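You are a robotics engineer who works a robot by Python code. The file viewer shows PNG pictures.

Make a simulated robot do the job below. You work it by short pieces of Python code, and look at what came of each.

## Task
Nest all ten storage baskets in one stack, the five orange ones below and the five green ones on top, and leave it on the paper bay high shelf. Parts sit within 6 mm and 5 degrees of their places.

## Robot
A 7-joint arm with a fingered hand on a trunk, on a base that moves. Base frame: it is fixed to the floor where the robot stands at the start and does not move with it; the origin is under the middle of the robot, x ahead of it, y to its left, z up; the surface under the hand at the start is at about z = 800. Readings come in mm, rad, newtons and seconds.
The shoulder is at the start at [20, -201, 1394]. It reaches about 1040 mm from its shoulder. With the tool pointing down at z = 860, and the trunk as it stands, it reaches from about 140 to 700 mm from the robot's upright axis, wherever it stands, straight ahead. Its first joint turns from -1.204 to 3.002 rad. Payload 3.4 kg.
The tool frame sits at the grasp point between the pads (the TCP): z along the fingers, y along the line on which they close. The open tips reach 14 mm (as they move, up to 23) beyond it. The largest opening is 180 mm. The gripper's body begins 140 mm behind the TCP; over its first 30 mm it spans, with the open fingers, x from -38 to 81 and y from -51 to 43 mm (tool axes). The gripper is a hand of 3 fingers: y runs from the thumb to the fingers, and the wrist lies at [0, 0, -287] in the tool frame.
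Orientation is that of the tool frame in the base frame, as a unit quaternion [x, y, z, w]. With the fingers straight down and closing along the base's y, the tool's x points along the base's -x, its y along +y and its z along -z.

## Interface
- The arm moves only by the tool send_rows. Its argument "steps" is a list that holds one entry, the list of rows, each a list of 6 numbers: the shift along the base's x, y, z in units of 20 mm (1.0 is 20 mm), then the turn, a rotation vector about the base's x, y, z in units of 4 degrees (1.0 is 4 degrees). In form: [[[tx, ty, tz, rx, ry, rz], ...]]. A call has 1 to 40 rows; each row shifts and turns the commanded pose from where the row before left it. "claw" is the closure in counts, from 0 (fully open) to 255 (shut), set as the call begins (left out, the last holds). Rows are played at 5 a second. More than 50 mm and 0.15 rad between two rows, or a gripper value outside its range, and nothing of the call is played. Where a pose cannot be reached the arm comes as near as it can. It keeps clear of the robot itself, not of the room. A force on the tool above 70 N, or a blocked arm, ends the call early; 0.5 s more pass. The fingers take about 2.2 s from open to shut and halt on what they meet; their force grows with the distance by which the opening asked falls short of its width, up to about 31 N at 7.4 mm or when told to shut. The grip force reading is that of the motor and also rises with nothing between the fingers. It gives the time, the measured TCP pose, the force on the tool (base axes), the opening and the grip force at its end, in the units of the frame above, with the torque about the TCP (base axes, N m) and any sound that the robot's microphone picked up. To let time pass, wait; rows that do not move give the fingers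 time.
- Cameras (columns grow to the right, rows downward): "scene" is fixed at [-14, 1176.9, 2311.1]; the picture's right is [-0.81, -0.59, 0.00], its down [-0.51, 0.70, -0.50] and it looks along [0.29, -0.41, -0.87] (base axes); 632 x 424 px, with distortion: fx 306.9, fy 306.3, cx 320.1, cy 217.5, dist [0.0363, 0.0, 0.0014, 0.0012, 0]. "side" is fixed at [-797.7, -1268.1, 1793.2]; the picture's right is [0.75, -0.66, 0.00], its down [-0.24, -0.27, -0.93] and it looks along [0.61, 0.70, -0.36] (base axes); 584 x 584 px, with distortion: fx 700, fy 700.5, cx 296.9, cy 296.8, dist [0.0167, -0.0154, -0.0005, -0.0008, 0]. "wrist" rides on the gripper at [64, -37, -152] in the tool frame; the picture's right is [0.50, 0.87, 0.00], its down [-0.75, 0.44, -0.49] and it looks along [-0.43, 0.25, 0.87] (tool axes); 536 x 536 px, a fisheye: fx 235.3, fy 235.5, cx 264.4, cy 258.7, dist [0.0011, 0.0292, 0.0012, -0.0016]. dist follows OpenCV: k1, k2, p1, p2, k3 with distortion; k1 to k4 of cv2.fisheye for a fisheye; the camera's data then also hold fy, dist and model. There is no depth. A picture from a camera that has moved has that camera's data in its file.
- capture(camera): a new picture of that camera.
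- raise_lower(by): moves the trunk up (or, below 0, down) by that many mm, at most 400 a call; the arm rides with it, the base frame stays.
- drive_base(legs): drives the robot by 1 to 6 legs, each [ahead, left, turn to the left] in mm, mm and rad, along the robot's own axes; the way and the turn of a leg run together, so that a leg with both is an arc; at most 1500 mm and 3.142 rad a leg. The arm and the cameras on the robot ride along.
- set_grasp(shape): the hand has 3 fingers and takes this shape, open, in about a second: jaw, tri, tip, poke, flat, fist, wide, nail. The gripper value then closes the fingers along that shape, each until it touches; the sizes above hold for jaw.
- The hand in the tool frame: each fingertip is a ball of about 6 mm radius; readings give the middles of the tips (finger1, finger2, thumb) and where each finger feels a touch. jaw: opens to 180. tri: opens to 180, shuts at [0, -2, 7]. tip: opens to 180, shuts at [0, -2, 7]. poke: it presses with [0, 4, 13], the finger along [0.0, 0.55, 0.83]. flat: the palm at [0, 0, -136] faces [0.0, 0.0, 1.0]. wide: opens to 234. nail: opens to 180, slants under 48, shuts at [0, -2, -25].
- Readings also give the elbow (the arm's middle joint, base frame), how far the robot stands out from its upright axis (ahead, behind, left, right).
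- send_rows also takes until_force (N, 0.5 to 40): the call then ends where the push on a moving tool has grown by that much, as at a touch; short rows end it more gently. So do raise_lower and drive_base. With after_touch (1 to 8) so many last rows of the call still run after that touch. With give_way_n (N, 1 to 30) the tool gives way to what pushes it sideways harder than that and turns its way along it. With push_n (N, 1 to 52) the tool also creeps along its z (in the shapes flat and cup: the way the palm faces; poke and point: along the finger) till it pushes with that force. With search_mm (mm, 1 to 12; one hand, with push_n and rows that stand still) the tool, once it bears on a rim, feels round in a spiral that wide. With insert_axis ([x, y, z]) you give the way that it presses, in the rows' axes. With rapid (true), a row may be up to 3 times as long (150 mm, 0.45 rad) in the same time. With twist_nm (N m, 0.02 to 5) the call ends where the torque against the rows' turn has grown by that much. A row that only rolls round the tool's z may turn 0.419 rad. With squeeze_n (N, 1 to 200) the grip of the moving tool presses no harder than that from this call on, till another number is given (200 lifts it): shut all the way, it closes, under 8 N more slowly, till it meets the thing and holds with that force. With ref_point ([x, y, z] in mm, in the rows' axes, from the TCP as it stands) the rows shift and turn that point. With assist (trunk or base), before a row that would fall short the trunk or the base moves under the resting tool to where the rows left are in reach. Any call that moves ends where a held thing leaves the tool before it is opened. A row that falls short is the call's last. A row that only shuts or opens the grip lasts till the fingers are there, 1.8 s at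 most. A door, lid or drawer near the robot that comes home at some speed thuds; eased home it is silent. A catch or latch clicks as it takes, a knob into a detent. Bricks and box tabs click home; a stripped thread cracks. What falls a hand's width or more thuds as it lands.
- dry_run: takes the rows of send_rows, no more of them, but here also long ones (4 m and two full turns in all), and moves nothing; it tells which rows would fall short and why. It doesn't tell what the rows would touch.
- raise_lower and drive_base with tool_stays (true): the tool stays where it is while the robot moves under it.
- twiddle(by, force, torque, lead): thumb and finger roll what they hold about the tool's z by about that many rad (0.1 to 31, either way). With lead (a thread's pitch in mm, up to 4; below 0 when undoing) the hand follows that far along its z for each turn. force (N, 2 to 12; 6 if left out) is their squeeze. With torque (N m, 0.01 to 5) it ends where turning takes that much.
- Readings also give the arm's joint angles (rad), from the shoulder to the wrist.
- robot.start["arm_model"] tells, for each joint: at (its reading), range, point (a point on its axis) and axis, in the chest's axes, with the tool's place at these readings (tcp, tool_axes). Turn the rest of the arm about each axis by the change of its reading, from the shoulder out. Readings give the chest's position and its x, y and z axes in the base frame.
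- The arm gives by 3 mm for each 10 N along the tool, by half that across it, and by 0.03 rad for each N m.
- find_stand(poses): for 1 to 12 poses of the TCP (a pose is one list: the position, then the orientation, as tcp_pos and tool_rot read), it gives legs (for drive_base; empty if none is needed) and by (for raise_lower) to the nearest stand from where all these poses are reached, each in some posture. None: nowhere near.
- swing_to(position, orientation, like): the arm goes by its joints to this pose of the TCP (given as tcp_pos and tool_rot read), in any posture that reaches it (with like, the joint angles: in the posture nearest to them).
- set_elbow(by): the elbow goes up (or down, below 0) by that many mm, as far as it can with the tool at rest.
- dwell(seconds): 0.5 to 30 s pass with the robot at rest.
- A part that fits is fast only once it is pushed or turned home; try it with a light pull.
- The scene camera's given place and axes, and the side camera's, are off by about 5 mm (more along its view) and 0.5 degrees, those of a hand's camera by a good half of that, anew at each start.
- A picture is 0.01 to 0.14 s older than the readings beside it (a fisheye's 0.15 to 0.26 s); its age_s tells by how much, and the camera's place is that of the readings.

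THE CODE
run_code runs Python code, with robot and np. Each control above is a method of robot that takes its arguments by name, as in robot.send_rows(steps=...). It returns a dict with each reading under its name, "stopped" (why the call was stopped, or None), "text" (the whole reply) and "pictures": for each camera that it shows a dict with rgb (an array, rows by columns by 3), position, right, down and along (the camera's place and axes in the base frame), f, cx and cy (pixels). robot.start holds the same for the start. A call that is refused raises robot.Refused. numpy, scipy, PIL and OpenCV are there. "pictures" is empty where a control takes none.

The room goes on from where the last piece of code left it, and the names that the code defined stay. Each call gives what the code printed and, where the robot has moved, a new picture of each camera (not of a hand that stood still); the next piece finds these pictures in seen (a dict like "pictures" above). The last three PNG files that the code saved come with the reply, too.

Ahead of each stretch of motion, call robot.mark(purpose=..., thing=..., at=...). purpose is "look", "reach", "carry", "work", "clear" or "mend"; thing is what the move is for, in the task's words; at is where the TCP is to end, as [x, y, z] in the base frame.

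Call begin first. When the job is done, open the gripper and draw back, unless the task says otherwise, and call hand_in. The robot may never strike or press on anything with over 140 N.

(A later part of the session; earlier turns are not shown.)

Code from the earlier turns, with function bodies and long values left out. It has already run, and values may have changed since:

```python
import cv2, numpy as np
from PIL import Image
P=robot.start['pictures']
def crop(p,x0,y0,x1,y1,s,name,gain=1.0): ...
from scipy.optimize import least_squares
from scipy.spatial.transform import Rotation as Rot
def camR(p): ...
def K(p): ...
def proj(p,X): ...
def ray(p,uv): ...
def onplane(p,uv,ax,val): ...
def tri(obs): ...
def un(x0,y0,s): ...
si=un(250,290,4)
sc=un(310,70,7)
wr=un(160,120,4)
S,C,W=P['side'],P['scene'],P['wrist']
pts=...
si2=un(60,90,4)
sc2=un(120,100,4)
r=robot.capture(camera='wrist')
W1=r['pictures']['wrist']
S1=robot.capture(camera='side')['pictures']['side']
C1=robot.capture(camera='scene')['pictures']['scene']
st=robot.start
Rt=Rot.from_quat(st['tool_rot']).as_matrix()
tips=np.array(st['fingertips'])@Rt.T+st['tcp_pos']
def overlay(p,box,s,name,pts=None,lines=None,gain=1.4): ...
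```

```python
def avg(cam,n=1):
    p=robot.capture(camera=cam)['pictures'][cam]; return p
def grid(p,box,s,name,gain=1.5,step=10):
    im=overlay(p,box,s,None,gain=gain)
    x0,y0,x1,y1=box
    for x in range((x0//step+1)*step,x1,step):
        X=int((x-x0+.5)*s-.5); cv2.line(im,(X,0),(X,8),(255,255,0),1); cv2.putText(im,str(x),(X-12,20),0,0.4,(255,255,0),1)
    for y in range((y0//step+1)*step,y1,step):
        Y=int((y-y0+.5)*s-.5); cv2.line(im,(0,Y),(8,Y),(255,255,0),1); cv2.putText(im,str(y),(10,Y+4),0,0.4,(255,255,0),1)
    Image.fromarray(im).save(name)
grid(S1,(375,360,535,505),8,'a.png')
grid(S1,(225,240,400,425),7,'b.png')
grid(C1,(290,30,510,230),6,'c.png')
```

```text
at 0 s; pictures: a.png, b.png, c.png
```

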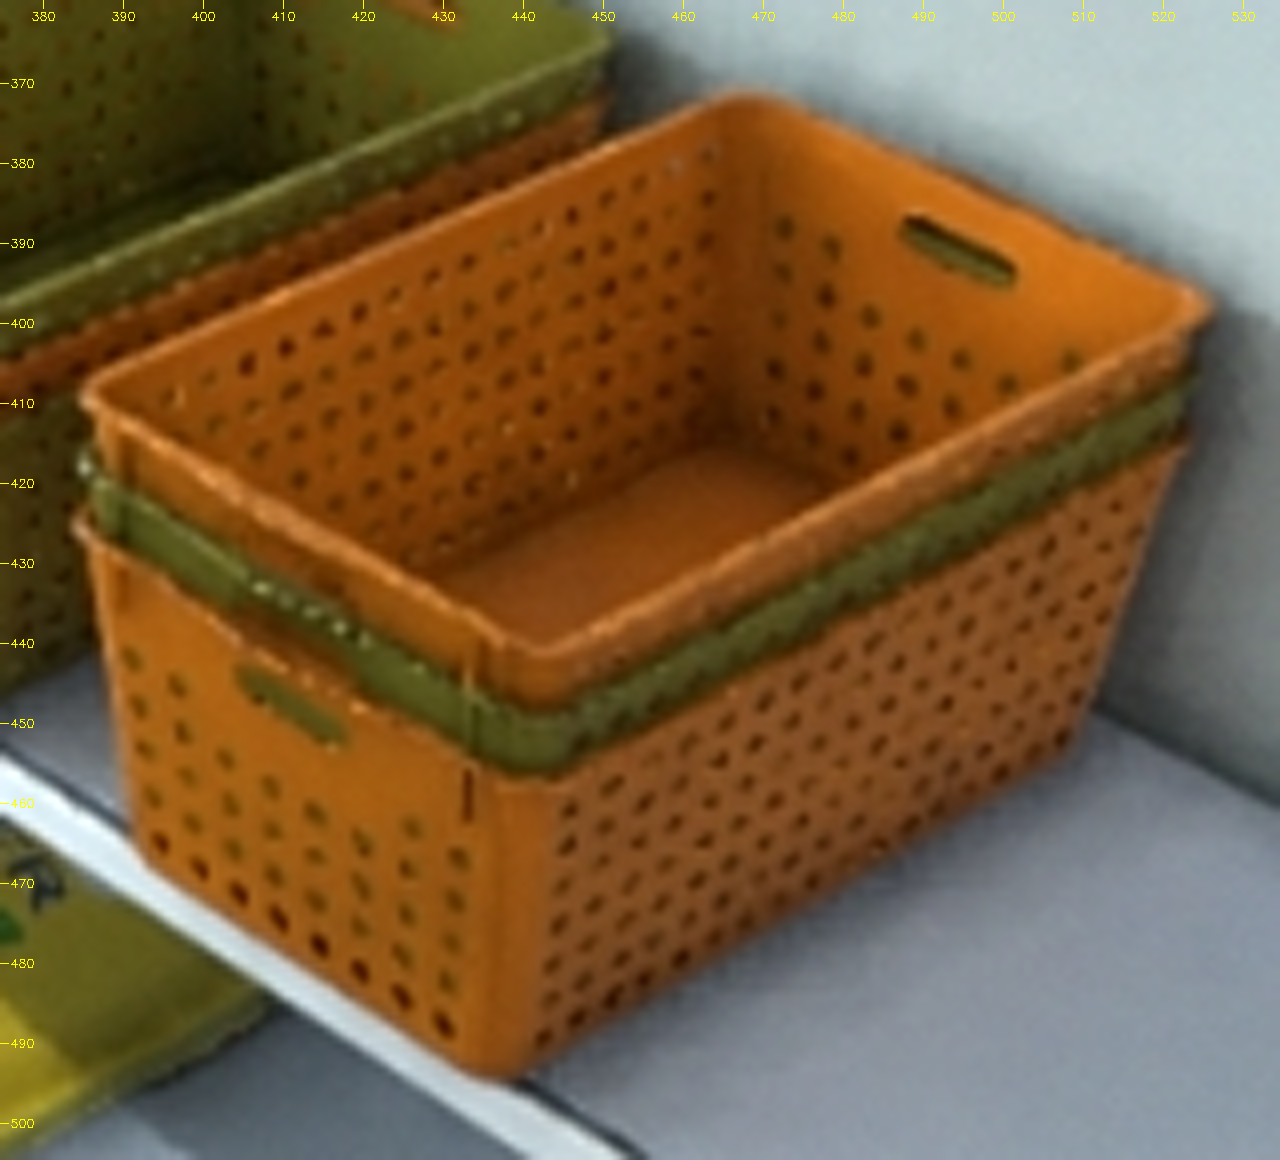

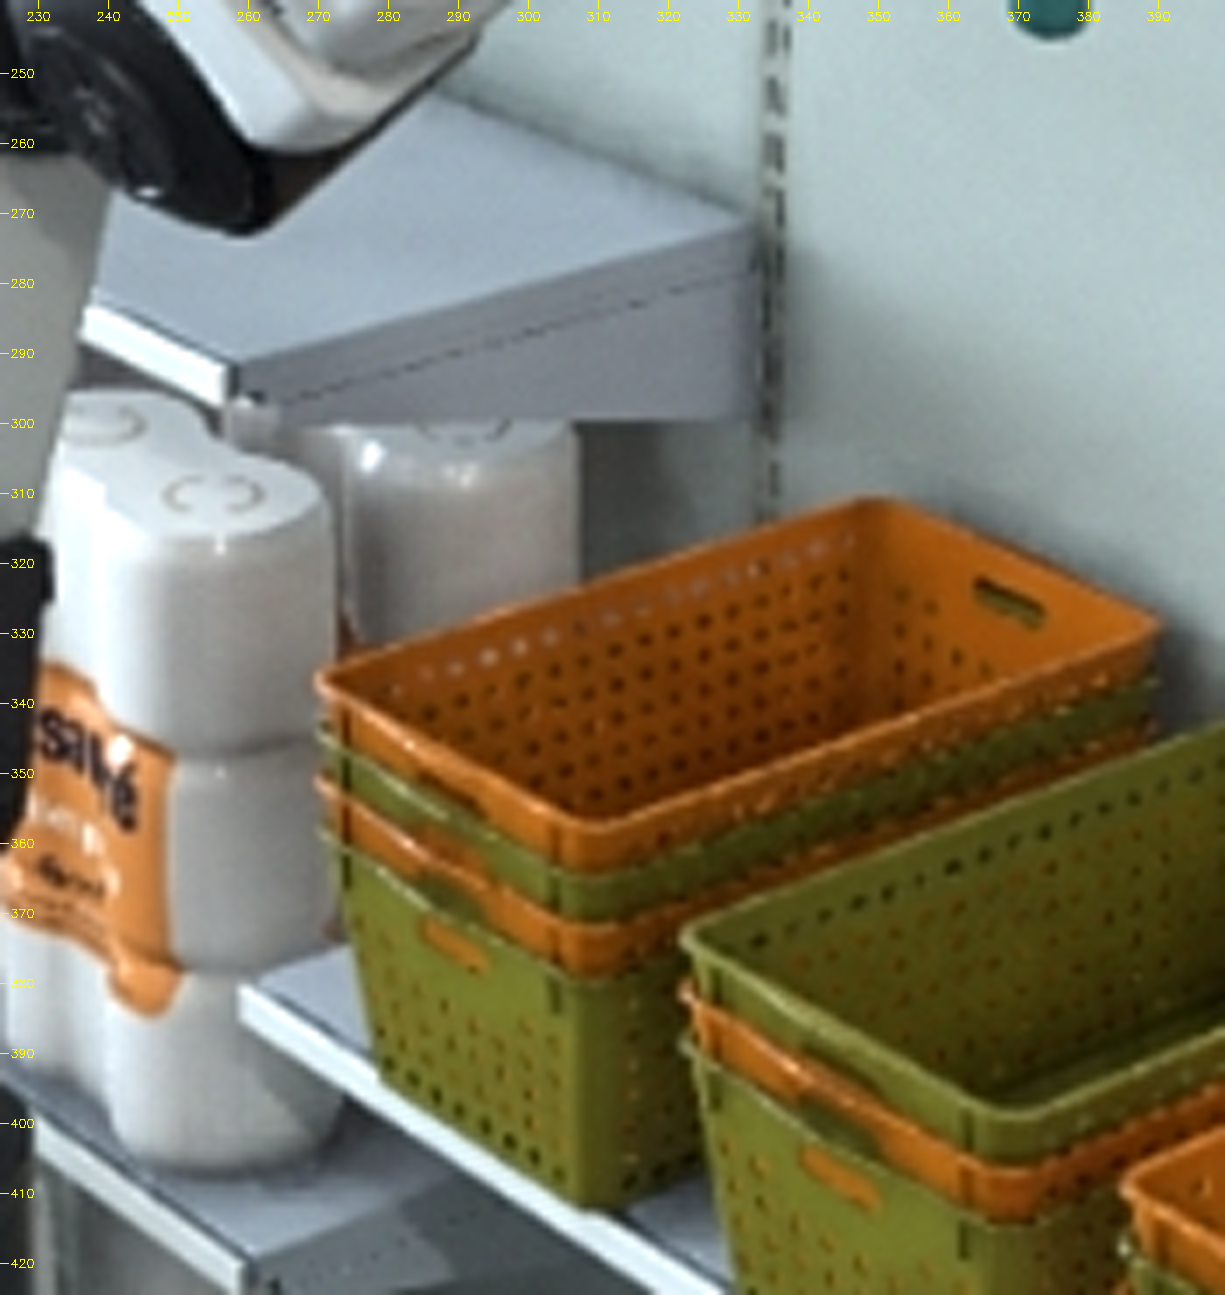

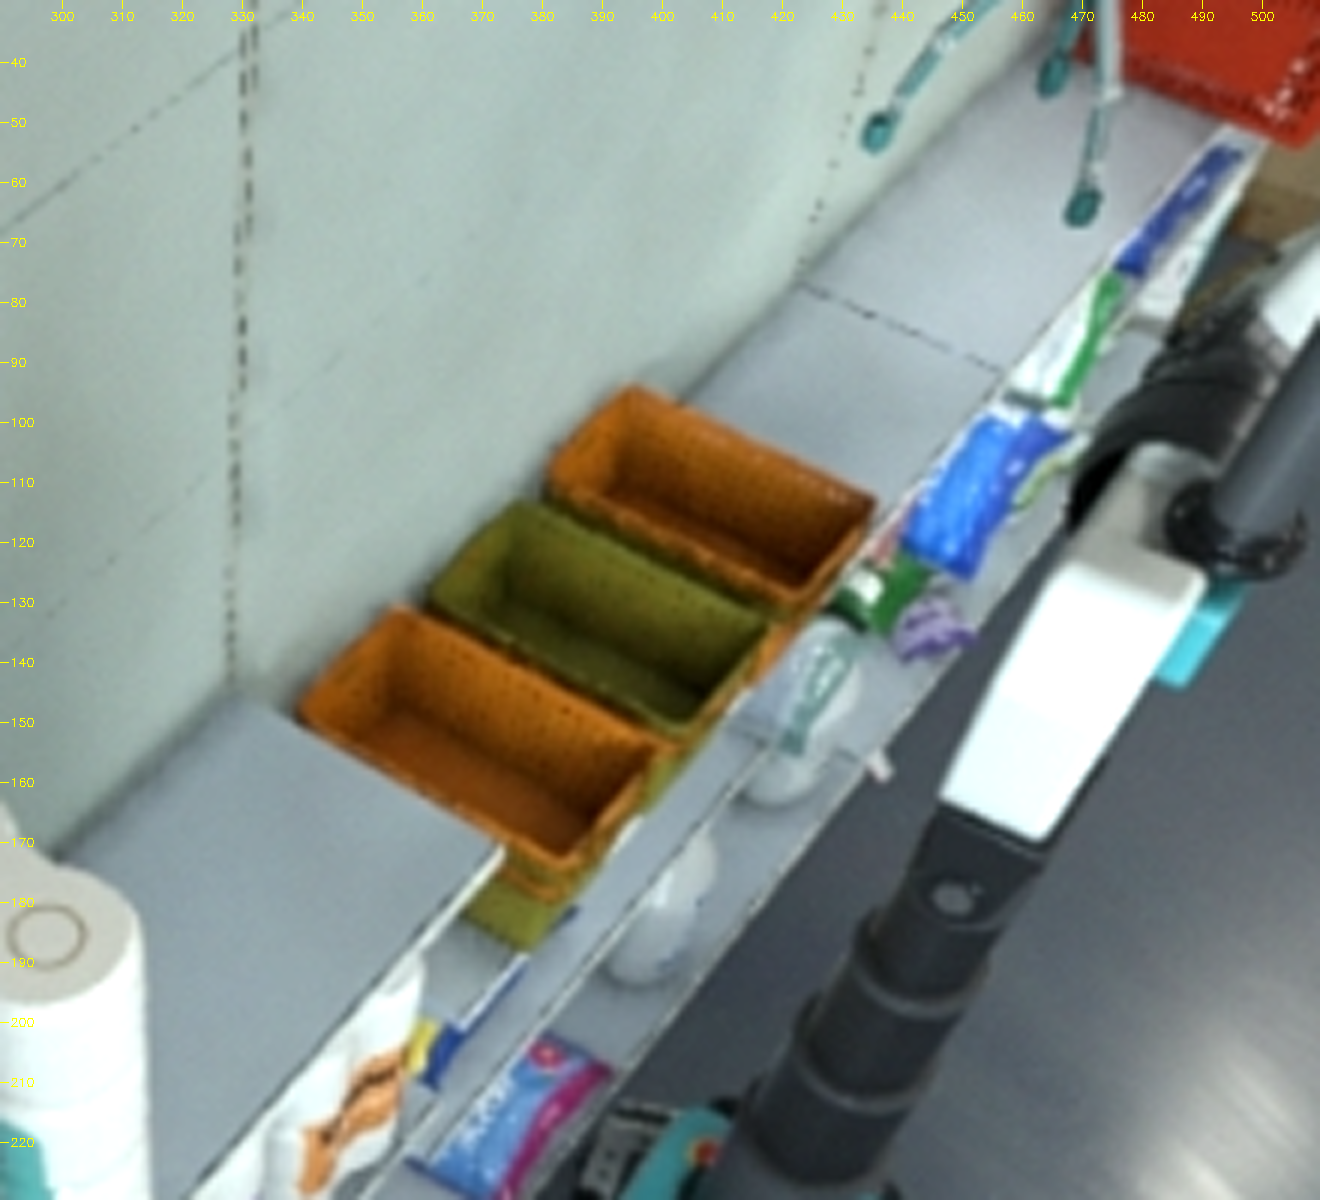

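```python
def adj(p,d):
    q=dict(p); q['position']=p['position']+d[:3]
    Rm=Rot.from_rotvec(d[3:6]).as_matrix()
    for k in('right','down','along'): q[k]=Rm@p[k]
    return q
def rrect(L,Wd,r,n=6,m=12):
    out=[]
    cs=[(L/2-r,Wd/2-r,0),(-L/2+r,Wd/2-r,90),(-L/2+r,-Wd/2+r,180),(L/2-r,-Wd/2+r,270)]
    for i,(cx,cy,a0) in enumerate(cs):
        arc=[(cx+r*np.cos(np.radians(a0+90*t/n)),cy+r*np.sin(np.radians(a0+90*t/n))) for t in range(n+1)]
        out+=arc
        c2=cs[(i+1)%4]; nx=(c2[0]+r*np.cos(np.radians(c2[2])),c2[1]+r*np.sin(np.radians(c2[2])))
        for t in range(1,m): out.append(tuple(np.array(arc[-1])*(1-t/m)+np.array(nx)*t/m))
    out.append(out[0]); return np.array(out)
def ring(x,y,z,yaw,L,Wd,r=14):
    q=rrect(L,Wd,r); c,s=np.cos(yaw),np.sin(yaw)
    return np.c_[x+c*q[:,0]-s*q[:,1],y+s*q[:,0]+c*q[:,1],np.full(len(q),z)]
def dcurve(cur,pts):
    a=cur[:-1];b=cur[1:];ab=b-a;o=[]
    for p in pts:
        t=np.clip(((p-a)*ab).sum(1)/((ab**2).sum(1)+1e-12),0,1); d=p-(a+ab*t[:,None]); n=np.hypot(*d.T); i=n.argmin()
        o.append(n[i]*np.sign(ab[i,0]*d[i,1]-ab[i,1]*d[i,0]))
    return np.array(o)
sa=un(375,360,8); sb=un(225,240,7); cc=un(290,30,6)
E={ # rim centre line points
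('S','C'):[sa(*q) for q in [(200,346),(400,252),(600,160),(850,137),(1000,206),(1150,275),(1100,368),(900,472),(700,577),(450,605),(300,520),(150,437),(540,651),(750,101),(1203,305),(90,400)]],
('S','A'):[sb(*q) for q in [(400,652),(600,583),(800,516),(950,530),(1100,598),(1050,668),(850,742),(700,797),(500,788),(380,722),(595,826),(875,502),(1155,627),(323,686)]],
('S','B'):[sb(*q) for q in [(800,888),(1000,812),(1200,738),(780,992),(900,1065),(1010,1114),(1150,1062),(688,938)]]+[sa(*q) for q in [(100,255),(300,168),(500,84),(605,35)]]+[si(618,210),si(720,253)],
('W','C'):[wr(*q) for q in [(287,101),(400,158),(517,241),(430,385),(283,591),(180,545),(80,482),(175,285)]],
('W','B'):[wr(*q) for q in [(587,293),(690,358),(774,427),(660,577),(526,715),(435,678),(351,626),(470,460)]],
('W','A'):[wr(*q) for q in [(838,484),(905,530),(965,590),(855,712),(730,830),(655,803),(587,765),(710,630)]],
('C','C'):[cc(*q) for q in [(633,390),(750,441),(873,502),(835,555),(785,605),(660,543),(552,475),(590,425)]],
('C','B'):[cc(*q) for q in [(523,505),(650,565),(770,627),(730,680),(678,732),(550,668),(432,592),(470,545)]],
('C','A'):[cc(*q) for q in [(400,610),(530,676),(667,742),(615,810),(565,865),(430,790),(303,712),(350,655)]],
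}
E={k:np.array(v) for k,v in E.items()}
# sleeve centres
ss=un(340,140,6); cs_=un(400,0,8); ws=un(100,130,3)
SLS=np.array([ss(210,590),ss(547,497),ss(744,640)]); SLC=np.array([cs_(563,516),cs_(290,416),cs_(523,342)]); SLW=np.array([ws(877,138),ws(489,628),ws(106,138)])
def model(v):
    cams={'S':adj(S,v[0:6]),'C':adj(C,v[6:12]),'W':adj(W,v[12:18])}
    L,Wd,z3,pit=v[18:22]
    B={'A':(v[22],v[23],z3+pit,v[24]),'B':(v[25],v[26],z3,v[27]),'C':(v[28],v[29],z3,v[30])}
    return cams,L,Wd,z3,pit,B
def shelfpt(v,u,w,z): # u depth from origin, w along
    c,s=np.cos(v[33]),np.sin(v[33]); return np.array([c*u-s*w,s*u+c*w,z])
def res(v):
    cams,L,Wd,z3,pit,B=model(v); o=[]
    for (c,b),p in E.items():
        o+=list(dcurve(proj(cams[c],ring(*B[b],L,Wd)),p)/(0.6 if c=='S' else 0.8))
    ft=np.array(st['fingertips']); rad=ft[:,:2]/np.linalg.norm(ft[:,:2],axis=1)[:,None]
    sl=np.c_[ft[:,:2]+rad*v[31],ft[:,2]+v[32]]@Rt.T+st['tcp_pos']
    o+=list((proj(cams['S'],sl)-SLS).ravel()/0.6)+list((proj(cams['C'],sl)-SLC).ravel()/0.5)+list((proj(cams['W'],sl)-SLW).ravel()/3)
    uw,uf,w0,w1,zh,ul,zl,w2=v[34:42]
    for c,uv,X in [('S',sb(232,366),(uf,w0,zh)),('C',cc(503,843),(uf,w0,zh)),('S',sb(752,228),(uw,w0,zh)),('C',cc(232,690),(uw,w0,zh)),
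        ('S',si2(110,480),(uf,w1,zh)),('C',sc2(274,1128),(uf,w1,zh)),('C',sc2(78,918),(uw,w1,zh)),
        ('S',sb(244,982),(ul,w0,zl)),('C',cc(1008,375),(ul,w2,zl)),('C',cc(800,284),(uw,w2,zl)),('W',(219/2,177/2),(ul,w2,zl)),('W',(170/2,326/2),(uw,w2,zl))]:
        o+=list((proj(cams[c],shelfpt(v,*X))[0]-uv)/1.0)
    o+=list(dcurve(proj(cams['S'],np.array([shelfpt(v,ul,w,zl) for w in np.linspace(-1000,200,20)])),np.array([sa(0,750),sa(640,1150),(583,557)]))[:2]/1.0)
    o+=list(dcurve(proj(cams['S'],np.array([shelfpt(v,uw,w,zl) for w in np.linspace(-1000,200,20)])),np.array([sa(1110,715),sa(1275,805)]))/1.0)
    sig=np.array([5,5,5,.006,.006,.006]*2+[2.5,2.5,2.5,.003,.003,.003])
    o+=list(v[:18]/sig); o.append((v[31]-6)/3); o.append((v[32]+9)/3)
    return np.array(o)
v0=np.r_[np.zeros(18),312,182,952,24,462,29,-.04,454,-195,-.04,445,-421,-.04,6,-9,-.04,625,340,225,1420,1078,310,800,-980]
sol=least_squares(res,v0,x_scale='jac',loss='soft_l1'); v=sol.x
np.set_printoptions(precision=3); print(v[:18].reshape(3,6)); print(v[18:]); np.set_printoptions(precision=1); print(res(v))
cams,L,Wd,z3,pit,B=model(v)
rings=[ring(*B[b],L,Wd) for b in B]
overlay(cams['S'],(250,290,550,510),4,'a.png',lines=rings)
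overlay(cams['W'],(160,120,420,340),4,'b.png',lines=rings)
overlay(cams['C'],(310,70,470,210),7,'c.png',lines=rings)
```

```text
[[-3.764  1.463  1.62  -0.002  0.     0.003]
 [-3.722 -1.018 -1.087 -0.    -0.001 -0.01 ]
 [ 5.078  1.551  0.106  0.003 -0.001  0.001]]
[ 307.856  175.049  958.702   22.748  453.045   27.281   -0.034  444.824 -194.575   -0.041  433.841 -422.166   -0.047    5.435   -8.678   -0.042
  611.484  328.214  225.117 1415.542 1080.433  328.046  799.501 -977.489]
[-1.4 -0.5  0.  -0.1 -0.2 -0.4 -0.   0.1  0.3 -1.  -1.  -0.5  0.6 -0.1  0.4  0.6  0.1  0.9  1.2 -0.4 -0.9 -0.   0.1  0.1  0.3  0.1 -0.8 -0.2  0.1
 -0.1 -0.3 -0.3 -0.9 -0.9  0.2 -0.3  0.2 -0.1 -0.8 -0.8 -0.3 -0.2  0.5  0.5  0.5  1.4  0.8  1.1  0.5  0.9  0.2 -0.3  1.8  0.4 -0.5 -0.5 -1.7  0.3
  0.1 -0.8 -0.1 -0.4 -1.4 -0.8 -0.5  0.7  0.5 -0.7 -0.3  0.1 -0.6 -0.9  2.5  2.4 -0.3 -0.  -0.1  0.5  0.4 -0.5  0.4  0.8 -1.2  0.   0.   0.   1.7
 -0.1  1.   0.4 -0.6 -0.2  0.1 -0.3 -0.5 -0.5  0.8 -0.   0.   0.4 -0.1  0.4  0.7  0.4 -0.6  0.4  0.3 -0.2  0.3  0.1 -0.   0.1 -0.3  0.   0.4 -0.6
  0.3  0.1  0.1  0.3  0.4 -0.1 -0.2  0.5 -0.  -0.2 -0.3  0.1 -0.3  0.4  0.3 -0.1 -0.5 -0.2 -0.4  0.3  0.3 -0.1 -0.8  0.3  0.3 -0.4  0.1  0.5 -0.7
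 -0.2 -0.2 -0.  -0.1 -1.7  2.   0.6  0.   1.  -0.3  0.3 -0.2  0.1]
at 0 s; pictures: a.png, b.png, c.png
```

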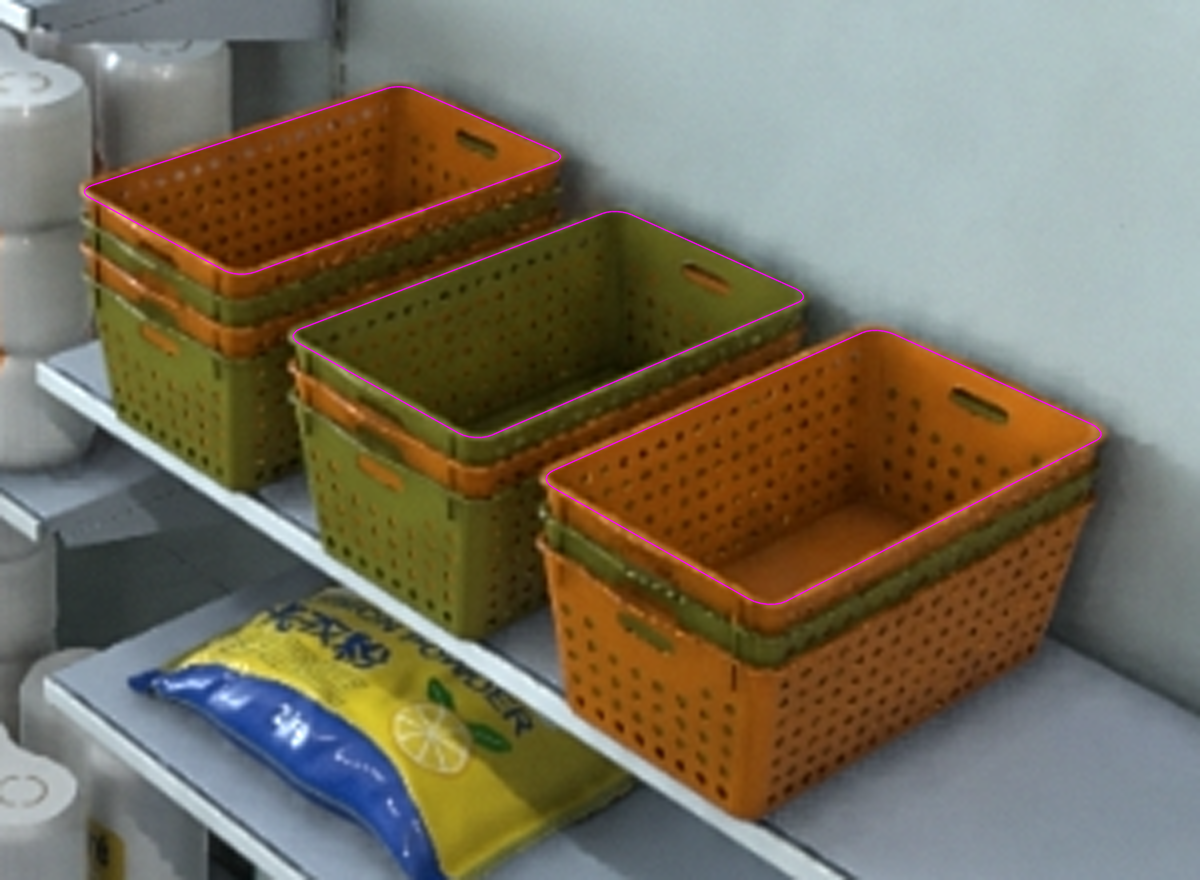

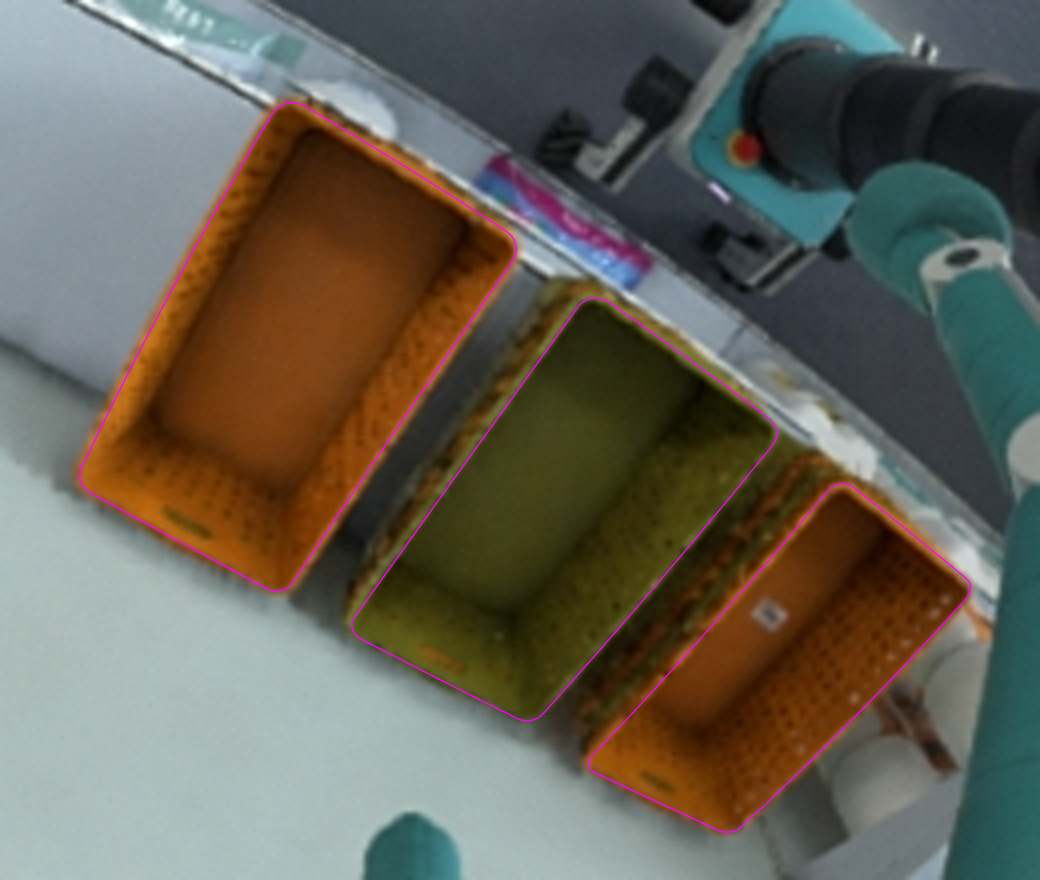

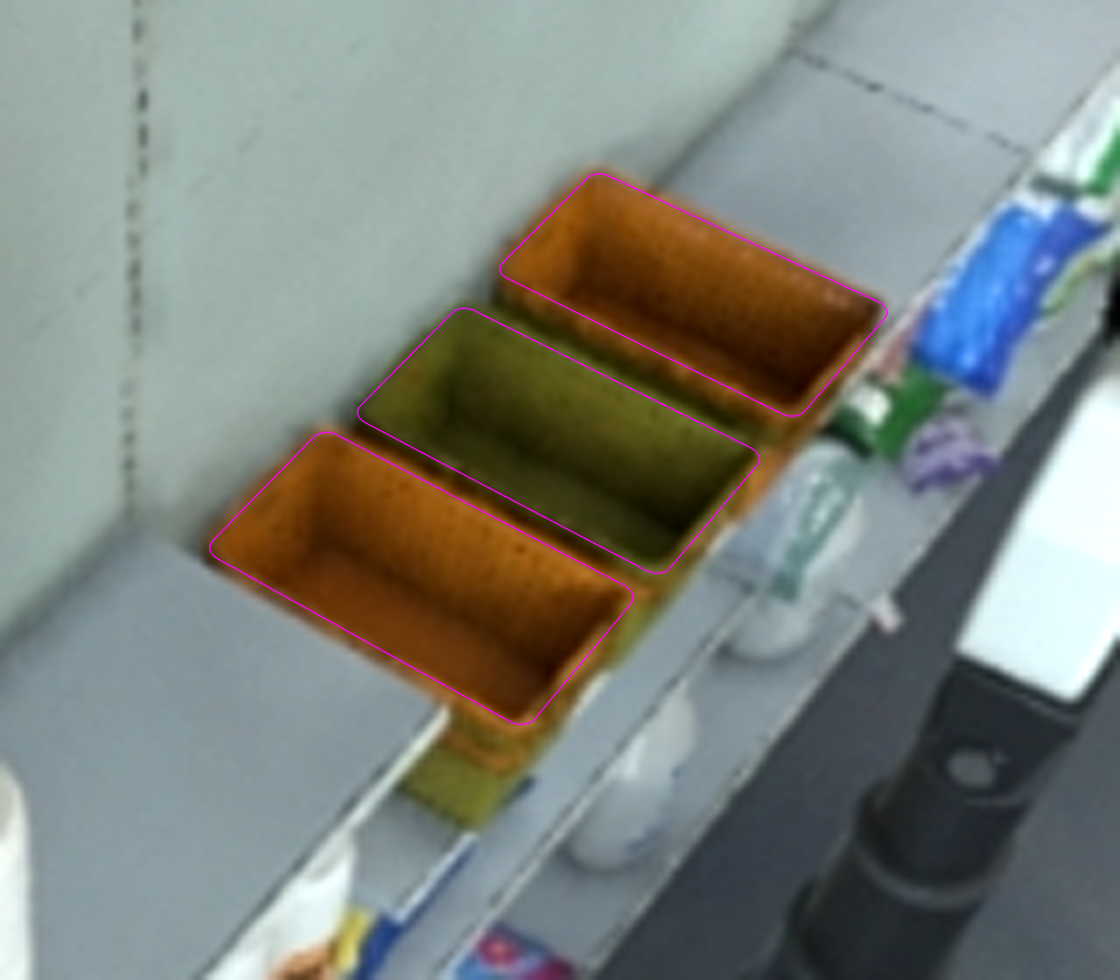

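```python
dS,dC,dW=v[0:6].copy(),v[6:12].copy(),v[12:18].copy()
Sa,Ca=cams['S'],cams['C']
YAW=-0.042
Rs=Rot.from_euler('z',YAW).as_matrix()
def uw(X): return Rs.T@np.array(X)
def xy(u,w,z): return Rs@np.array([u,w,z],float)
X,e=tri([(Sa,(100,417)),(Ca,sc2(525,1178))]); print('deck FL',uw(X),e)
for q in [sc2(960,605),cc(890,770)]: print('deck edge',uw(onplane(Ca,q,2,X[2])))
X,e=tri([(Sa,si2(645,104)),(Ca,sc2(551,213))]); print('pack back roll top',uw(X),e)
zt=X[2]
for q in [(551,213),(629,276),(712,343),(775,345),(745,303),(680,385)]: print(uw(onplane(Ca,sc2(*q),2,zt)))
print('wheel',[uw(onplane(Ca,sc2(*q),2,30)) for q in [(1003,630),(980,630)]])
R0=np.array([[-1,0,0],[0,1,0],[0,0,-1.]])
def hand(yaw,lean):  # thumb inside, fingers outside the left wall; lean>0: hand top leans outward
    return Rot.from_euler('z',yaw).as_matrix()@Rot.from_euler('x',-np.radians(lean)).as_matrix()@R0
print(hand(0,10))
def row(p0,R0_,p1,R1): return list((np.array(p1)-p0)/20)+list(np.degrees(Rot.from_matrix(R1@R0_.T).as_rotvec())/4)
def dry(poses,p0,Ra,off=(0,0,0)):
    rows=[]
    for p,Rb in poses:
        p=np.array(p)-off; rows.append(row(p0,Ra,p,Rb)); p0,Ra=p,Rb
    return robot.dry_run(steps=[[list(map(float,r)) for r in rows]])
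hT=hand(YAW+np.pi/2,14); hL=hand(YAW,14); hM=hand(YAW+np.pi/4,14)
seq=[(xy(452,134,1100),hL),(xy(452,134,975),hL),(xy(440,134,1240),hL),(xy(340,300,1240),hM),(xy(382,415,1240),hT),(xy(382,415,1188),hT),(xy(382,415,1260),hT),(xy(440,-100,1260),hL),(xy(452,-316,1050),hL),(xy(452,-316,908),hL),(xy(452,-316,1100),hL),(xy(445,-545,1100),hL),(xy(445,-545,908),hL),(xy(435,-545,1150),hL),(xy(400,0,1450),hL),(xy(340,300,1510),hM),(xy(382,415,1510),hT),(xy(382,415,1392),hT),(xy(382,415,1480),hT),(xy(452,134,1200),hL),(xy(452,134,908),hL)]
for oy in (120,180,240):
    print(oy,dry(seq,np.array(st['tcp_pos']),Rt,(0,oy,0))['text'])
```

```text
deck FL [ 281.1 1417.6  126.1] [array([-0.2, -0. ]), array([-0.1, -0.1])]
deck edge [285.3 222.1 126.1]
deck edge [ 242.2 -993.   126.1]
pack back roll top [ 550.4  732.2 1503.9] [array([-0.2,  0.1]), array([-0.1, -0.2])]
[ 549.3  732.7 1503.9]
[ 449.9  743.4 1503.9]
[ 350.7  753.9 1503.9]
[ 309.2  724.3 1503.9]
[ 355.3  706.  1503.9]
[ 344.5  800.9 1503.9]
wheel [array([202.9, 172.8,  30. ]), array([239. , 200.9,  30. ])]
[[-1.   0.   0. ]
 [ 0.   1.  -0.2]
 [ 0.  -0.2 -1. ]]
Traceback (most recent call last):
  File "code8", line 27, in <module>
    print(oy,dry(seq,np.array(st['tcp_pos']),Rt,(0,oy,0))['text'])
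             ~~~^^^^^^^^^^^^^^^^^^^^^^^^^^^^^^^^^^^^^^^^^
  File "code8", line 23, in dry
    return robot.dry_run(steps=[[list(map(float,r)) for r in rows]])
           ~~~~~~~~~~~~~^^^^^^^^^^^^^^^^^^^^^^^^^^^^^^^^^^^^^^^^^^^^
Refused: row 16 goes too far
at 0 s; pictures: scene, wrist, side
```

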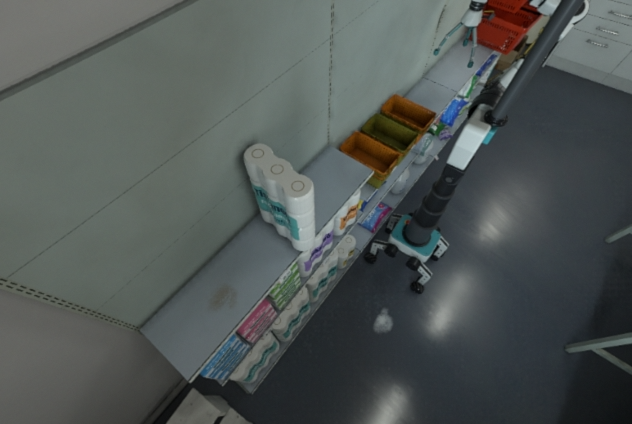

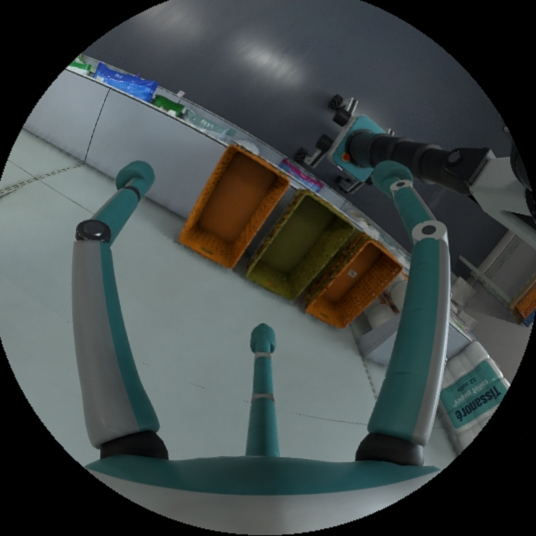

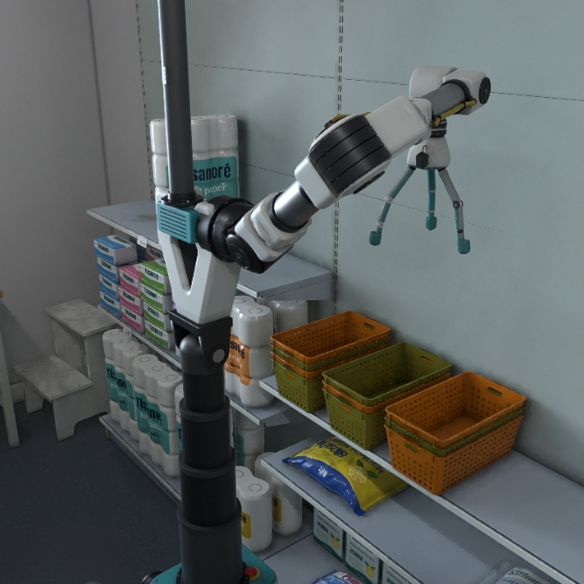

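```python
s1=[(xy(452,134,1100),hL),(xy(452,134,975),hL),(xy(440,134,1240),hL),(xy(340,300,1240),hM),(xy(382,425,1240),hT),(xy(382,425,1188),hT),(xy(382,425,1260),hT),(xy(440,-100,1260),hL),(xy(452,-316,1050),hL),(xy(452,-316,908),hL),(xy(452,-316,1100),hL),(xy(445,-545,1100),hL),(xy(445,-545,908),hL)]
s2=[(xy(445,-545,1100),hL),(xy(445,-545,908),hL),(xy(435,-545,1150),hL),(xy(400,0,1450),hL),(xy(340,300,1510),hM),(xy(382,425,1510),hT),(xy(382,425,1392),hT),(xy(382,425,1480),hT),(xy(452,134,1200),hL),(xy(452,134,908),hL)]
for oy in (0,120,180,240):
  for s in (s1,s2):
    print(oy,dry(s,np.array(st['tcp_pos']),Rt,(0,oy,0))['text'])
```

```text
0 would fall short: row 1, 2, 3, 4, 5, 6, 7, 8 (row 1: joint 1, 2 at its end (1 is at the shoulder); short by 232.0 mm and 0.087 rad; another posture of the arm reaches the last pose; with assist the robot looks for a place from which the rows are in reach)
fingertips at the last pose, as now bent (base frame): [[338.0, -514.0, 890.0], [504.0, -520.0, 890.0], [415.0, -656.0, 925.0]]
0 would fall short: row 4, 5, 6, 7, 8, 9, 10 (row 4: joint 2, 6 at its end (1 is at the shoulder); short by 122.0 mm and 0.0 rad; another posture of the arm reaches the last pose; with assist the robot looks for a place from which the rows are in reach)
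fingertips at the last pose, as now bent (base frame): [[374.0, 165.0, 890.0], [539.0, 158.0, 890.0], [451.0, 22.0, 925.0]]
120 would fall short: row 1, 2, 3, 4, 5, 6, 7, 8 (row 1: joint 1, 2 at its end (1 is at the shoulder); short by 124.0 mm and 0.07 rad; another posture of the arm reaches the last pose; with assist the robot looks for a place from which the rows are in reach)
fingertips at the last pose, as now bent (base frame): [[338.0, -634.0, 890.0], [504.0, -640.0, 890.0], [415.0, -776.0, 925.0]]
120 every row is in reach
fingertips at the last pose, as now bent (base frame): [[374.0, 45.0, 890.0], [539.0, 38.0, 890.0], [451.0, -98.0, 925.0]]
180 would fall short: row 1, 2, 3, 4, 5, 6, 7, 8 (row 1: joint 1, 2 at its end (1 is at the shoulder); short by 72.0 mm and 0.035 rad; another posture of the arm reaches the last pose; with assist the robot looks for a place from which the rows are in reach)
fingertips at the last pose, as now bent (base frame): [[338.0, -694.0, 890.0], [504.0, -700.0, 890.0], [415.0, -836.0, 925.0]]
180 would fall short: row 5, 6, 7, 8, 9, 10 (row 5: joint 2, 6 at its end (1 is at the shoulder); short by 251.0 mm and 0.628 rad; another posture of the arm reaches the last pose; with assist the robot looks for a place from which the rows are in reach)
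fingertips at the last pose, as now bent (base frame): [[374.0, -15.0, 890.0], [539.0, -22.0, 890.0], [451.0, -158.0, 925.0]]
240 would fall short: row 1, 2, 3, 4, 5, 6, 7, 8, 13 (row 1: joint 1, 2 at its end (1 is at the shoulder); short by 22.0 mm and 0.017 rad; another posture of the arm reaches the last pose; with assist the robot looks for a place from which the rows are in reach)
fingertips at the last pose, as now bent (base frame): [[338.0, -754.0, 890.0], [504.0, -760.0, 890.0], [415.0, -896.0, 925.0]]
240 every row is in reach
fingertips at the last pose, as now bent (base frame): [[374.0, -75.0, 890.0], [539.0, -82.0, 890.0], [451.0, -218.0, 925.0]]
at 0 s; pictures: scene, wrist, side
```

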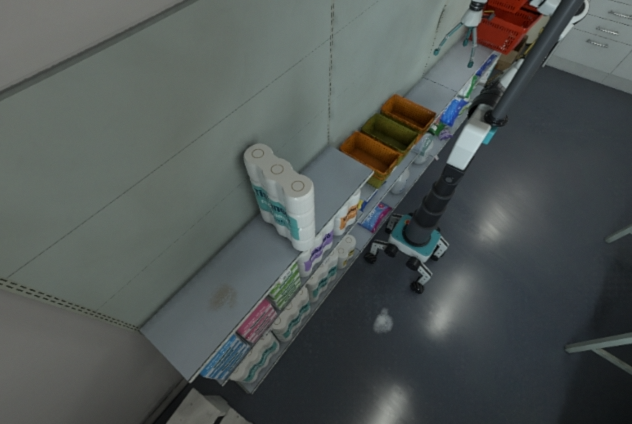

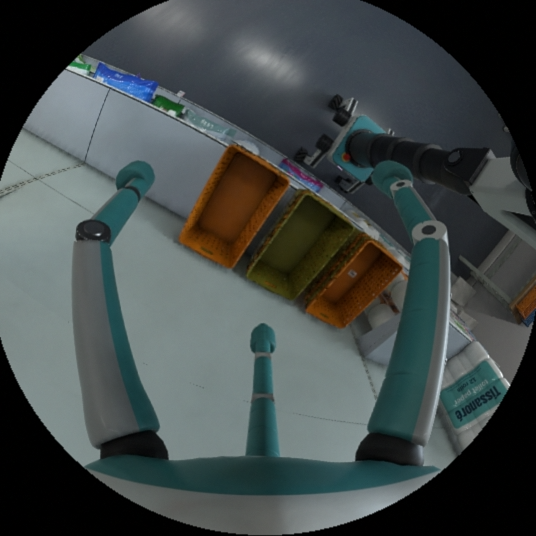

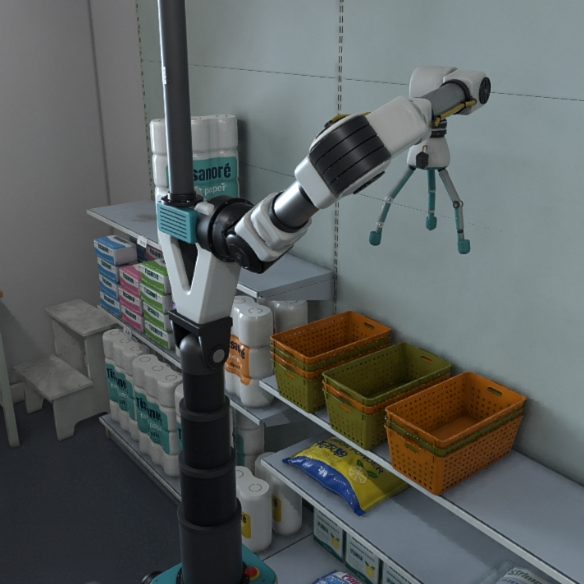

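```python
AM=st['arm_model']; q0=np.array(AM['at']); RNG=np.array(AM['range']); PT=np.array(AM['point']); AX=np.array(AM['axis']); AX/=np.linalg.norm(AX,axis=1)[:,None]
def fk(q,chest=np.array(st['chest position']),CA=np.array(st['chest axes']).T):
    Rm=np.eye(3); t=np.zeros(3); pts=[]
    for i in range(7):
        pts.append(Rm@PT[i]+t)
        Ri=Rot.from_rotvec(AX[i]*(q[i]-q0[i])).as_matrix(); t=t+Rm@(PT[i]-Ri@PT[i]); Rm=Rm@Ri
    p=Rm@np.array(AM['tcp'])+t; Rr=Rm@np.array(AM['tool_axes']).T
    return chest+CA@p,CA@Rr,chest+np.array(pts)@CA.T
print(fk(np.array(st['joint angles'])))
def ik(p,Rr,qi,off=np.zeros(3),wq=0.5):
    def f(q):
        a,b,_=fk(q); return np.r_[a+off-p,300*Rot.from_matrix(b@Rr.T).as_rotvec(),wq*(q-qi)]
    s=least_squares(f,np.clip(qi,RNG[:,0]+.01,RNG[:,1]-.01),bounds=(RNG[:,0],RNG[:,1]),max_nfev=60)
    return s.x,np.linalg.norm(s.fun[:6])
rs=np.random.RandomState(0)
np.set_printoptions(precision=2)
off=np.array([8,180,0.])
for name,p,Rr in [('A',xy(452,134,975),hL),('Ttop',xy(382,425,1510),hT),('Tlow',xy(382,425,1188),hT),('D',xy(445,-545,908),hL)]:
    print(name); L_=[]
    for k in range(14):
        q,e=ik(p,Rr,rs.uniform(RNG[:,0],RNG[:,1]),off)
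        if e<2: L_.append(q)
    for q in sorted(L_,key=lambda q:q[0]): print('  ',q,np.round(fk(q)[2][3]+off))
```

```text
(array([ 282. , -397.7, 1396.4]), array([[-1., -0.,  0.],
       [-0.,  1., -0.],
       [-0., -0., -1.]]), array([[  19.4, -126.1, 1393.9],
       [  19.4, -201.1, 1394. ],
       [ -10.3, -293.7, 1456.1],
       [ -49.6, -512. , 1612.3],
       [  62.7, -512.5, 1649. ],
       [ 281.7, -396. , 1683.6],
       [ 281.7, -396.3, 1628.6]]))
A
   [ 0.98  0.41 -1.13  1.7  -2.21  2.01  2.68] [ 337. -148. 1201.]
Ttop
Tlow
   [ 1.41 -0.19 -1.18  1.55 -2.02  2.01  1.6 ] [ 396.   82. 1345.]
   [ 1.41 -0.19 -1.18  1.55 -2.02  2.01  1.6 ] [ 396.   82. 1345.]
   [ 1.41 -0.16 -1.31  1.92  1.28 -2.01 -1.14] [ 398.   72. 1341.]
   [ 1.81 -0.13 -1.57  1.53 -1.57  1.58  1.7 ] [ 394.   61. 1484.]
   [ 2.14 -0.14 -1.79  1.92  1.8  -1.23 -1.11] [ 348.   65. 1591.]
D
   [-1.15  2.12 -0.18  1.08 -0.6   0.58  1.05] [ 218. -353. 1445.]
   [-1.09  2.07  0.04  1.41  1.82 -0.61 -1.39] [ 206. -358. 1451.]
   [ 0.14  1.06 -0.11  1.35  0.82 -1.49 -1.65] [  86. -355. 1208.]
   [ 0.24  1.18 -0.15  1.03 -2.18  1.37  1.2 ] [  94. -374. 1253.]
   [ 0.26  0.75  0.24  1.28  0.4  -1.67 -1.93] [ 128. -288. 1134.]
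   [0.67 0.33 1.19 1.32 2.55 1.61 0.29] [ 256. -175. 1124.]
   [0.74 0.3  1.27 1.33 2.45 1.56 0.22] [ 276. -163. 1135.]
   [ 1.14  0.22  1.7   1.39  2.    1.23 -0.05] [ 360. -135. 1235.]
   [ 1.18  0.22  1.75  1.4   1.95  1.18 -0.07] [ 366. -136. 1248.]
   [ 1.32  0.28  1.87  0.99 -1.57 -1.02 -2.82] [ 375. -158. 1295.]
   [ 1.51  1.39 -2.13  1.41  1.38 -0.99 -1.38] [ 121. -395. 1371.]
   [ 1.51  0.32  2.1   1.41  1.59  0.82 -0.16] [ 382. -170. 1357.]
at 0 s; pictures: none, as the robot has not moved
```

```python
import time
def rodr(a,t):
    Kk=np.array([[0,-a[2],a[1]],[a[2],0,-a[0]],[-a[1],a[0],0]]); return np.eye(3)+np.sin(t)*Kk+(1-np.cos(t))*Kk@Kk
CH=np.array(st['chest position']); CAx=np.array(st['chest axes']).T
TC=np.array(AM['tcp']); TA=np.array(AM['tool_axes']).T
def fkJ(q):
    Rm=CAx.copy(); t=CH.copy(); pts=[];ax=[]
    for i in range(7):
        pts.append(Rm@PT[i]+t); ax.append(Rm@AX[i])
        Ri=rodr(AX[i],q[i]-q0[i]); t=t+Rm@(PT[i]-Ri@PT[i]); Rm=Rm@Ri
    p=Rm@TC+t; pts=np.array(pts); ax=np.array(ax)
    return p,Rm@TA,pts,np.r_[np.cross(ax,p-pts).T,300*ax.T]
def ik2(p,Rr,q,off,it=60):
    q=q.copy()
    for k in range(it):
        a,b,_,J=fkJ(q); e=np.r_[p-off-a,300*cv2.Rodrigues(Rr@b.T)[0].ravel()]
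        n=np.linalg.norm(e)
        if n<0.3: break
        for _ in range(2):
            dq=J.T@np.linalg.solve(J@J.T+100*np.eye(6),e)
            bad=((q<=RNG[:,0]+1e-6)&(dq<0))|((q>=RNG[:,1]-1e-6)&(dq>0))
            if not bad.any(): break
            J=J.copy(); J[:,bad]=0
        dq*=min(1,0.4/(np.abs(dq).max()+1e-9)); q=np.clip(q+dq,RNG[:,0],RNG[:,1])
    return q,n
t0=time.time()
for oy,oz in((180,0),(240,0)):
  off=np.array([8,oy,oz])
  for name,p,Rr in [('A',xy(452,134,975),hL),('Ahigh',xy(440,134,1510),hL),('Ttop',xy(382,425,1510),hT),('Tlow',xy(382,425,1188),hT),('D',xy(445,-545,908),hL)]:
    print(oy,oz,name); L_=[]
    for k in range(60):
        q,e=ik2(p,Rr,rs.uniform(RNG[:,0],RNG[:,1]),off)
        if e<1 and all(np.abs(q-a).max()>0.45 for a in L_): L_.append(q)
    for q in sorted(L_,key=lambda q:(q[5]>0,q[0])): print('  ',q,np.round(fkJ(q)[2][3]+off))
print(time.time()-t0)
```

```text
180 0 A
   [ 1.04  0.45 -1.39  2.03  1.1  -1.96 -0.03] [ 340. -161. 1215.]
   [ 1.76  0.34 -2.17  2.05  1.52 -1.26  0.14] [ 396. -125. 1444.]
   [ 2.1  -0.02 -2.57  2.04  1.85 -0.74  0.07] [ 373.    5. 1564.]
   [ 1.09  0.44 -1.29  1.68 -2.09  1.91  2.75] [ 352. -156. 1235.]
   [ 1.95  0.14 -2.48  1.67 -1.23  0.97  2.83] [ 394.  -54. 1511.]
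180 0 Ahigh
   [ 2.49  0.32 -1.69  1.54  2.36 -2.01 -0.3 ] [ 259. -113. 1689.]
   [ 2.78  0.17 -2.14  1.5   2.62 -1.78 -0.59] [ 179.  -59. 1747.]
   [ 2.57  0.27 -2.07  1.24 -0.81  1.96  2.38] [ 246.  -98. 1703.]
180 0 Ttop
   [ 2.21 -0.19 -1.12  1.36  1.9  -2.   -1.39] [ 318.   81. 1626.]
   [ 2.65 -0.16 -1.66  1.3   2.42 -1.61 -1.67] [ 207.   72. 1722.]
   [ 2.24 -0.22 -1.24  0.95 -1.35  1.99  1.33] [ 311.   92. 1630.]
   [ 2.81 -0.24 -2.23  1.08 -0.32  1.53  0.95] [ 165.   95. 1735.]
180 0 Tlow
   [ 1.51 -0.13 -1.38  1.92  1.36 -1.9  -1.11] [ 404.   62. 1378.]
   [ 1.98 -0.11 -1.69  1.93  1.68 -1.4  -1.08] [ 376.   53. 1541.]
   [ 1.5  -0.17 -1.27  1.54 -1.91  1.91  1.65] [ 401.   73. 1378.]
   [ 2.31 -0.23 -2.06  1.56 -1.01  1.06  1.55] [ 311.   94. 1630.]
180 0 D
   [-1.15  1.9   0.31  1.41  1.59 -0.78 -1.35] [ 162. -382. 1420.]
   [-1.11  2.19 -0.08  1.39  2.05 -0.5  -1.49] [ 241. -336. 1463.]
   [ 0.16  1.18 -0.3   1.37  0.96 -1.38 -1.56] [  82. -374. 1247.]
   [ 0.94  1.41 -1.43  1.4   1.28 -1.09 -1.41] [ 105. -396. 1342.]
   [ 0.94  0.26  1.27  1.03 -0.92 -1.39 -2.7 ] [ 328. -149. 1188.]
   [ 1.84  1.33 -2.56  1.41  1.48 -0.89 -1.36] [ 140. -390. 1396.]
   [-1.15  2.2  -0.33  1.13 -0.33  0.51  0.91] [ 239. -338. 1455.]
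   [0.57 0.4  1.07 1.29 2.71 1.66 0.4 ] [ 225. -197. 1113.]
   [ 0.84  1.37 -1.21  0.99 -1.74  1.11  1.3 ] [ 114. -392. 1331.]
   [ 1.23  1.37 -1.75  0.99 -1.6   1.03  1.31] [ 126. -392. 1353.]
   [ 1.26  0.23  1.84  1.4   1.87  1.1  -0.1 ] [ 375. -140. 1275.]
   [ 1.71  0.46  2.3   1.4   1.28  0.59 -0.1 ] [ 361. -214. 1417.]
   [ 1.77  1.29 -2.56  1.   -1.3   0.87  1.29] [ 153. -386. 1392.]
   [1.92 0.75 2.56 1.28 0.39 0.41 0.43] [ 291. -295. 1462.]
240 0 A
   [ 1.01  0.6  -1.36  2.1   1.09 -1.94 -0.11] [ 315. -152. 1221.]
   [ 1.49  0.6  -1.89  2.12  1.33 -1.54  0.03] [ 360. -154. 1358.]
   [ 2.05  0.22 -2.55  2.12  1.64 -0.86  0.09] [ 377.  -27. 1544.]
   [ 1.14  0.59 -1.35  1.75 -2.02  1.83  2.71] [ 336. -151. 1260.]
   [ 1.99  0.24 -2.57  1.74 -1.27  0.92  2.78] [ 383.  -36. 1524.]
240 0 Ahigh
   [ 2.63  0.41 -1.9   1.61  2.41 -1.93 -0.45] [ 216.  -87. 1706.]
   [ 2.54  0.42 -2.01  1.31 -0.92  2.01  2.36] [ 243.  -91. 1687.]
240 0 Ttop
   [ 2.19 -0.03 -1.11  1.54  1.97 -2.01 -1.35] [ 333.   81. 1626.]
   [ 2.21 -0.06 -1.23  1.15 -1.31  2.01  1.38] [ 329.   92. 1629.]
   [ 2.57 -0.01 -1.81  1.2  -0.79  1.66  1.19] [ 242.   72. 1713.]
   [ 2.94 -0.14 -2.37  1.3  -0.22  1.43  0.84] [ 124.  116. 1760.]
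240 0 Tlow
   [ 1.43 -0.01 -1.31  2.09  1.35 -1.99 -1.1 ] [ 409.   72. 1346.]
   [ 2.14  0.01 -1.8   2.09  1.75 -1.23 -1.09] [ 356.   67. 1594.]
   [ 2.61 -0.22 -2.09  2.06  2.21 -0.73 -1.34] [ 227.  151. 1705.]
   [ 1.61  0.01 -1.38  1.71 -1.75  1.79  1.7 ] [ 412.   68. 1415.]
   [ 2.73 -0.33 -2.44  1.84 -0.35  0.64  1.07] [ 194.  184. 1711.]
240 0 D
   [ 0.34  0.93  0.    1.05  0.63 -1.5  -1.94] [ 135. -269. 1188.]
   [ 0.73  1.32 -1.1   1.14  1.28 -1.14 -1.64] [ 121. -326. 1311.]
   [ 0.78  0.5   0.89  0.81 -0.49 -1.46 -2.5 ] [ 271. -168. 1177.]
   [ 1.01  0.45  1.31  0.74 -0.97 -1.29 -2.64] [ 313. -156. 1222.]
   [ 1.58  0.62  2.56  0.8  -2.58 -0.72 -2.53] [ 331. -199. 1370.]
   [ 1.68  1.26 -2.46  1.15  1.68 -0.86 -1.61] [ 165. -322. 1384.]
   [ 0.4   0.87  0.5   0.85 -2.86  1.51  0.78] [ 146. -264. 1186.]
   [ 0.52  1.2  -0.48  0.72 -2.05  1.25  1.02] [ 128. -314. 1276.]
   [0.63 0.57 1.06 1.   2.73 1.55 0.42] [ 221. -192. 1153.]
   [0.94 0.42 1.48 1.1  2.21 1.36 0.13] [ 302. -148. 1197.]
   [ 1.04  1.3  -1.49  0.7  -1.55  1.05  1.06] [ 145. -323. 1327.]
   [ 1.58  1.24 -2.5   0.73 -1.03  0.87  1.01] [ 172. -318. 1369.]
   [1.6  0.58 2.26 1.13 1.2  0.72 0.02] [ 335. -194. 1381.]
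   [1.76 0.78 2.51 1.04 0.6  0.58 0.31] [ 289. -244. 1418.]
11.299399852752686
at 0 s; pictures: none, as the robot has not moved
```

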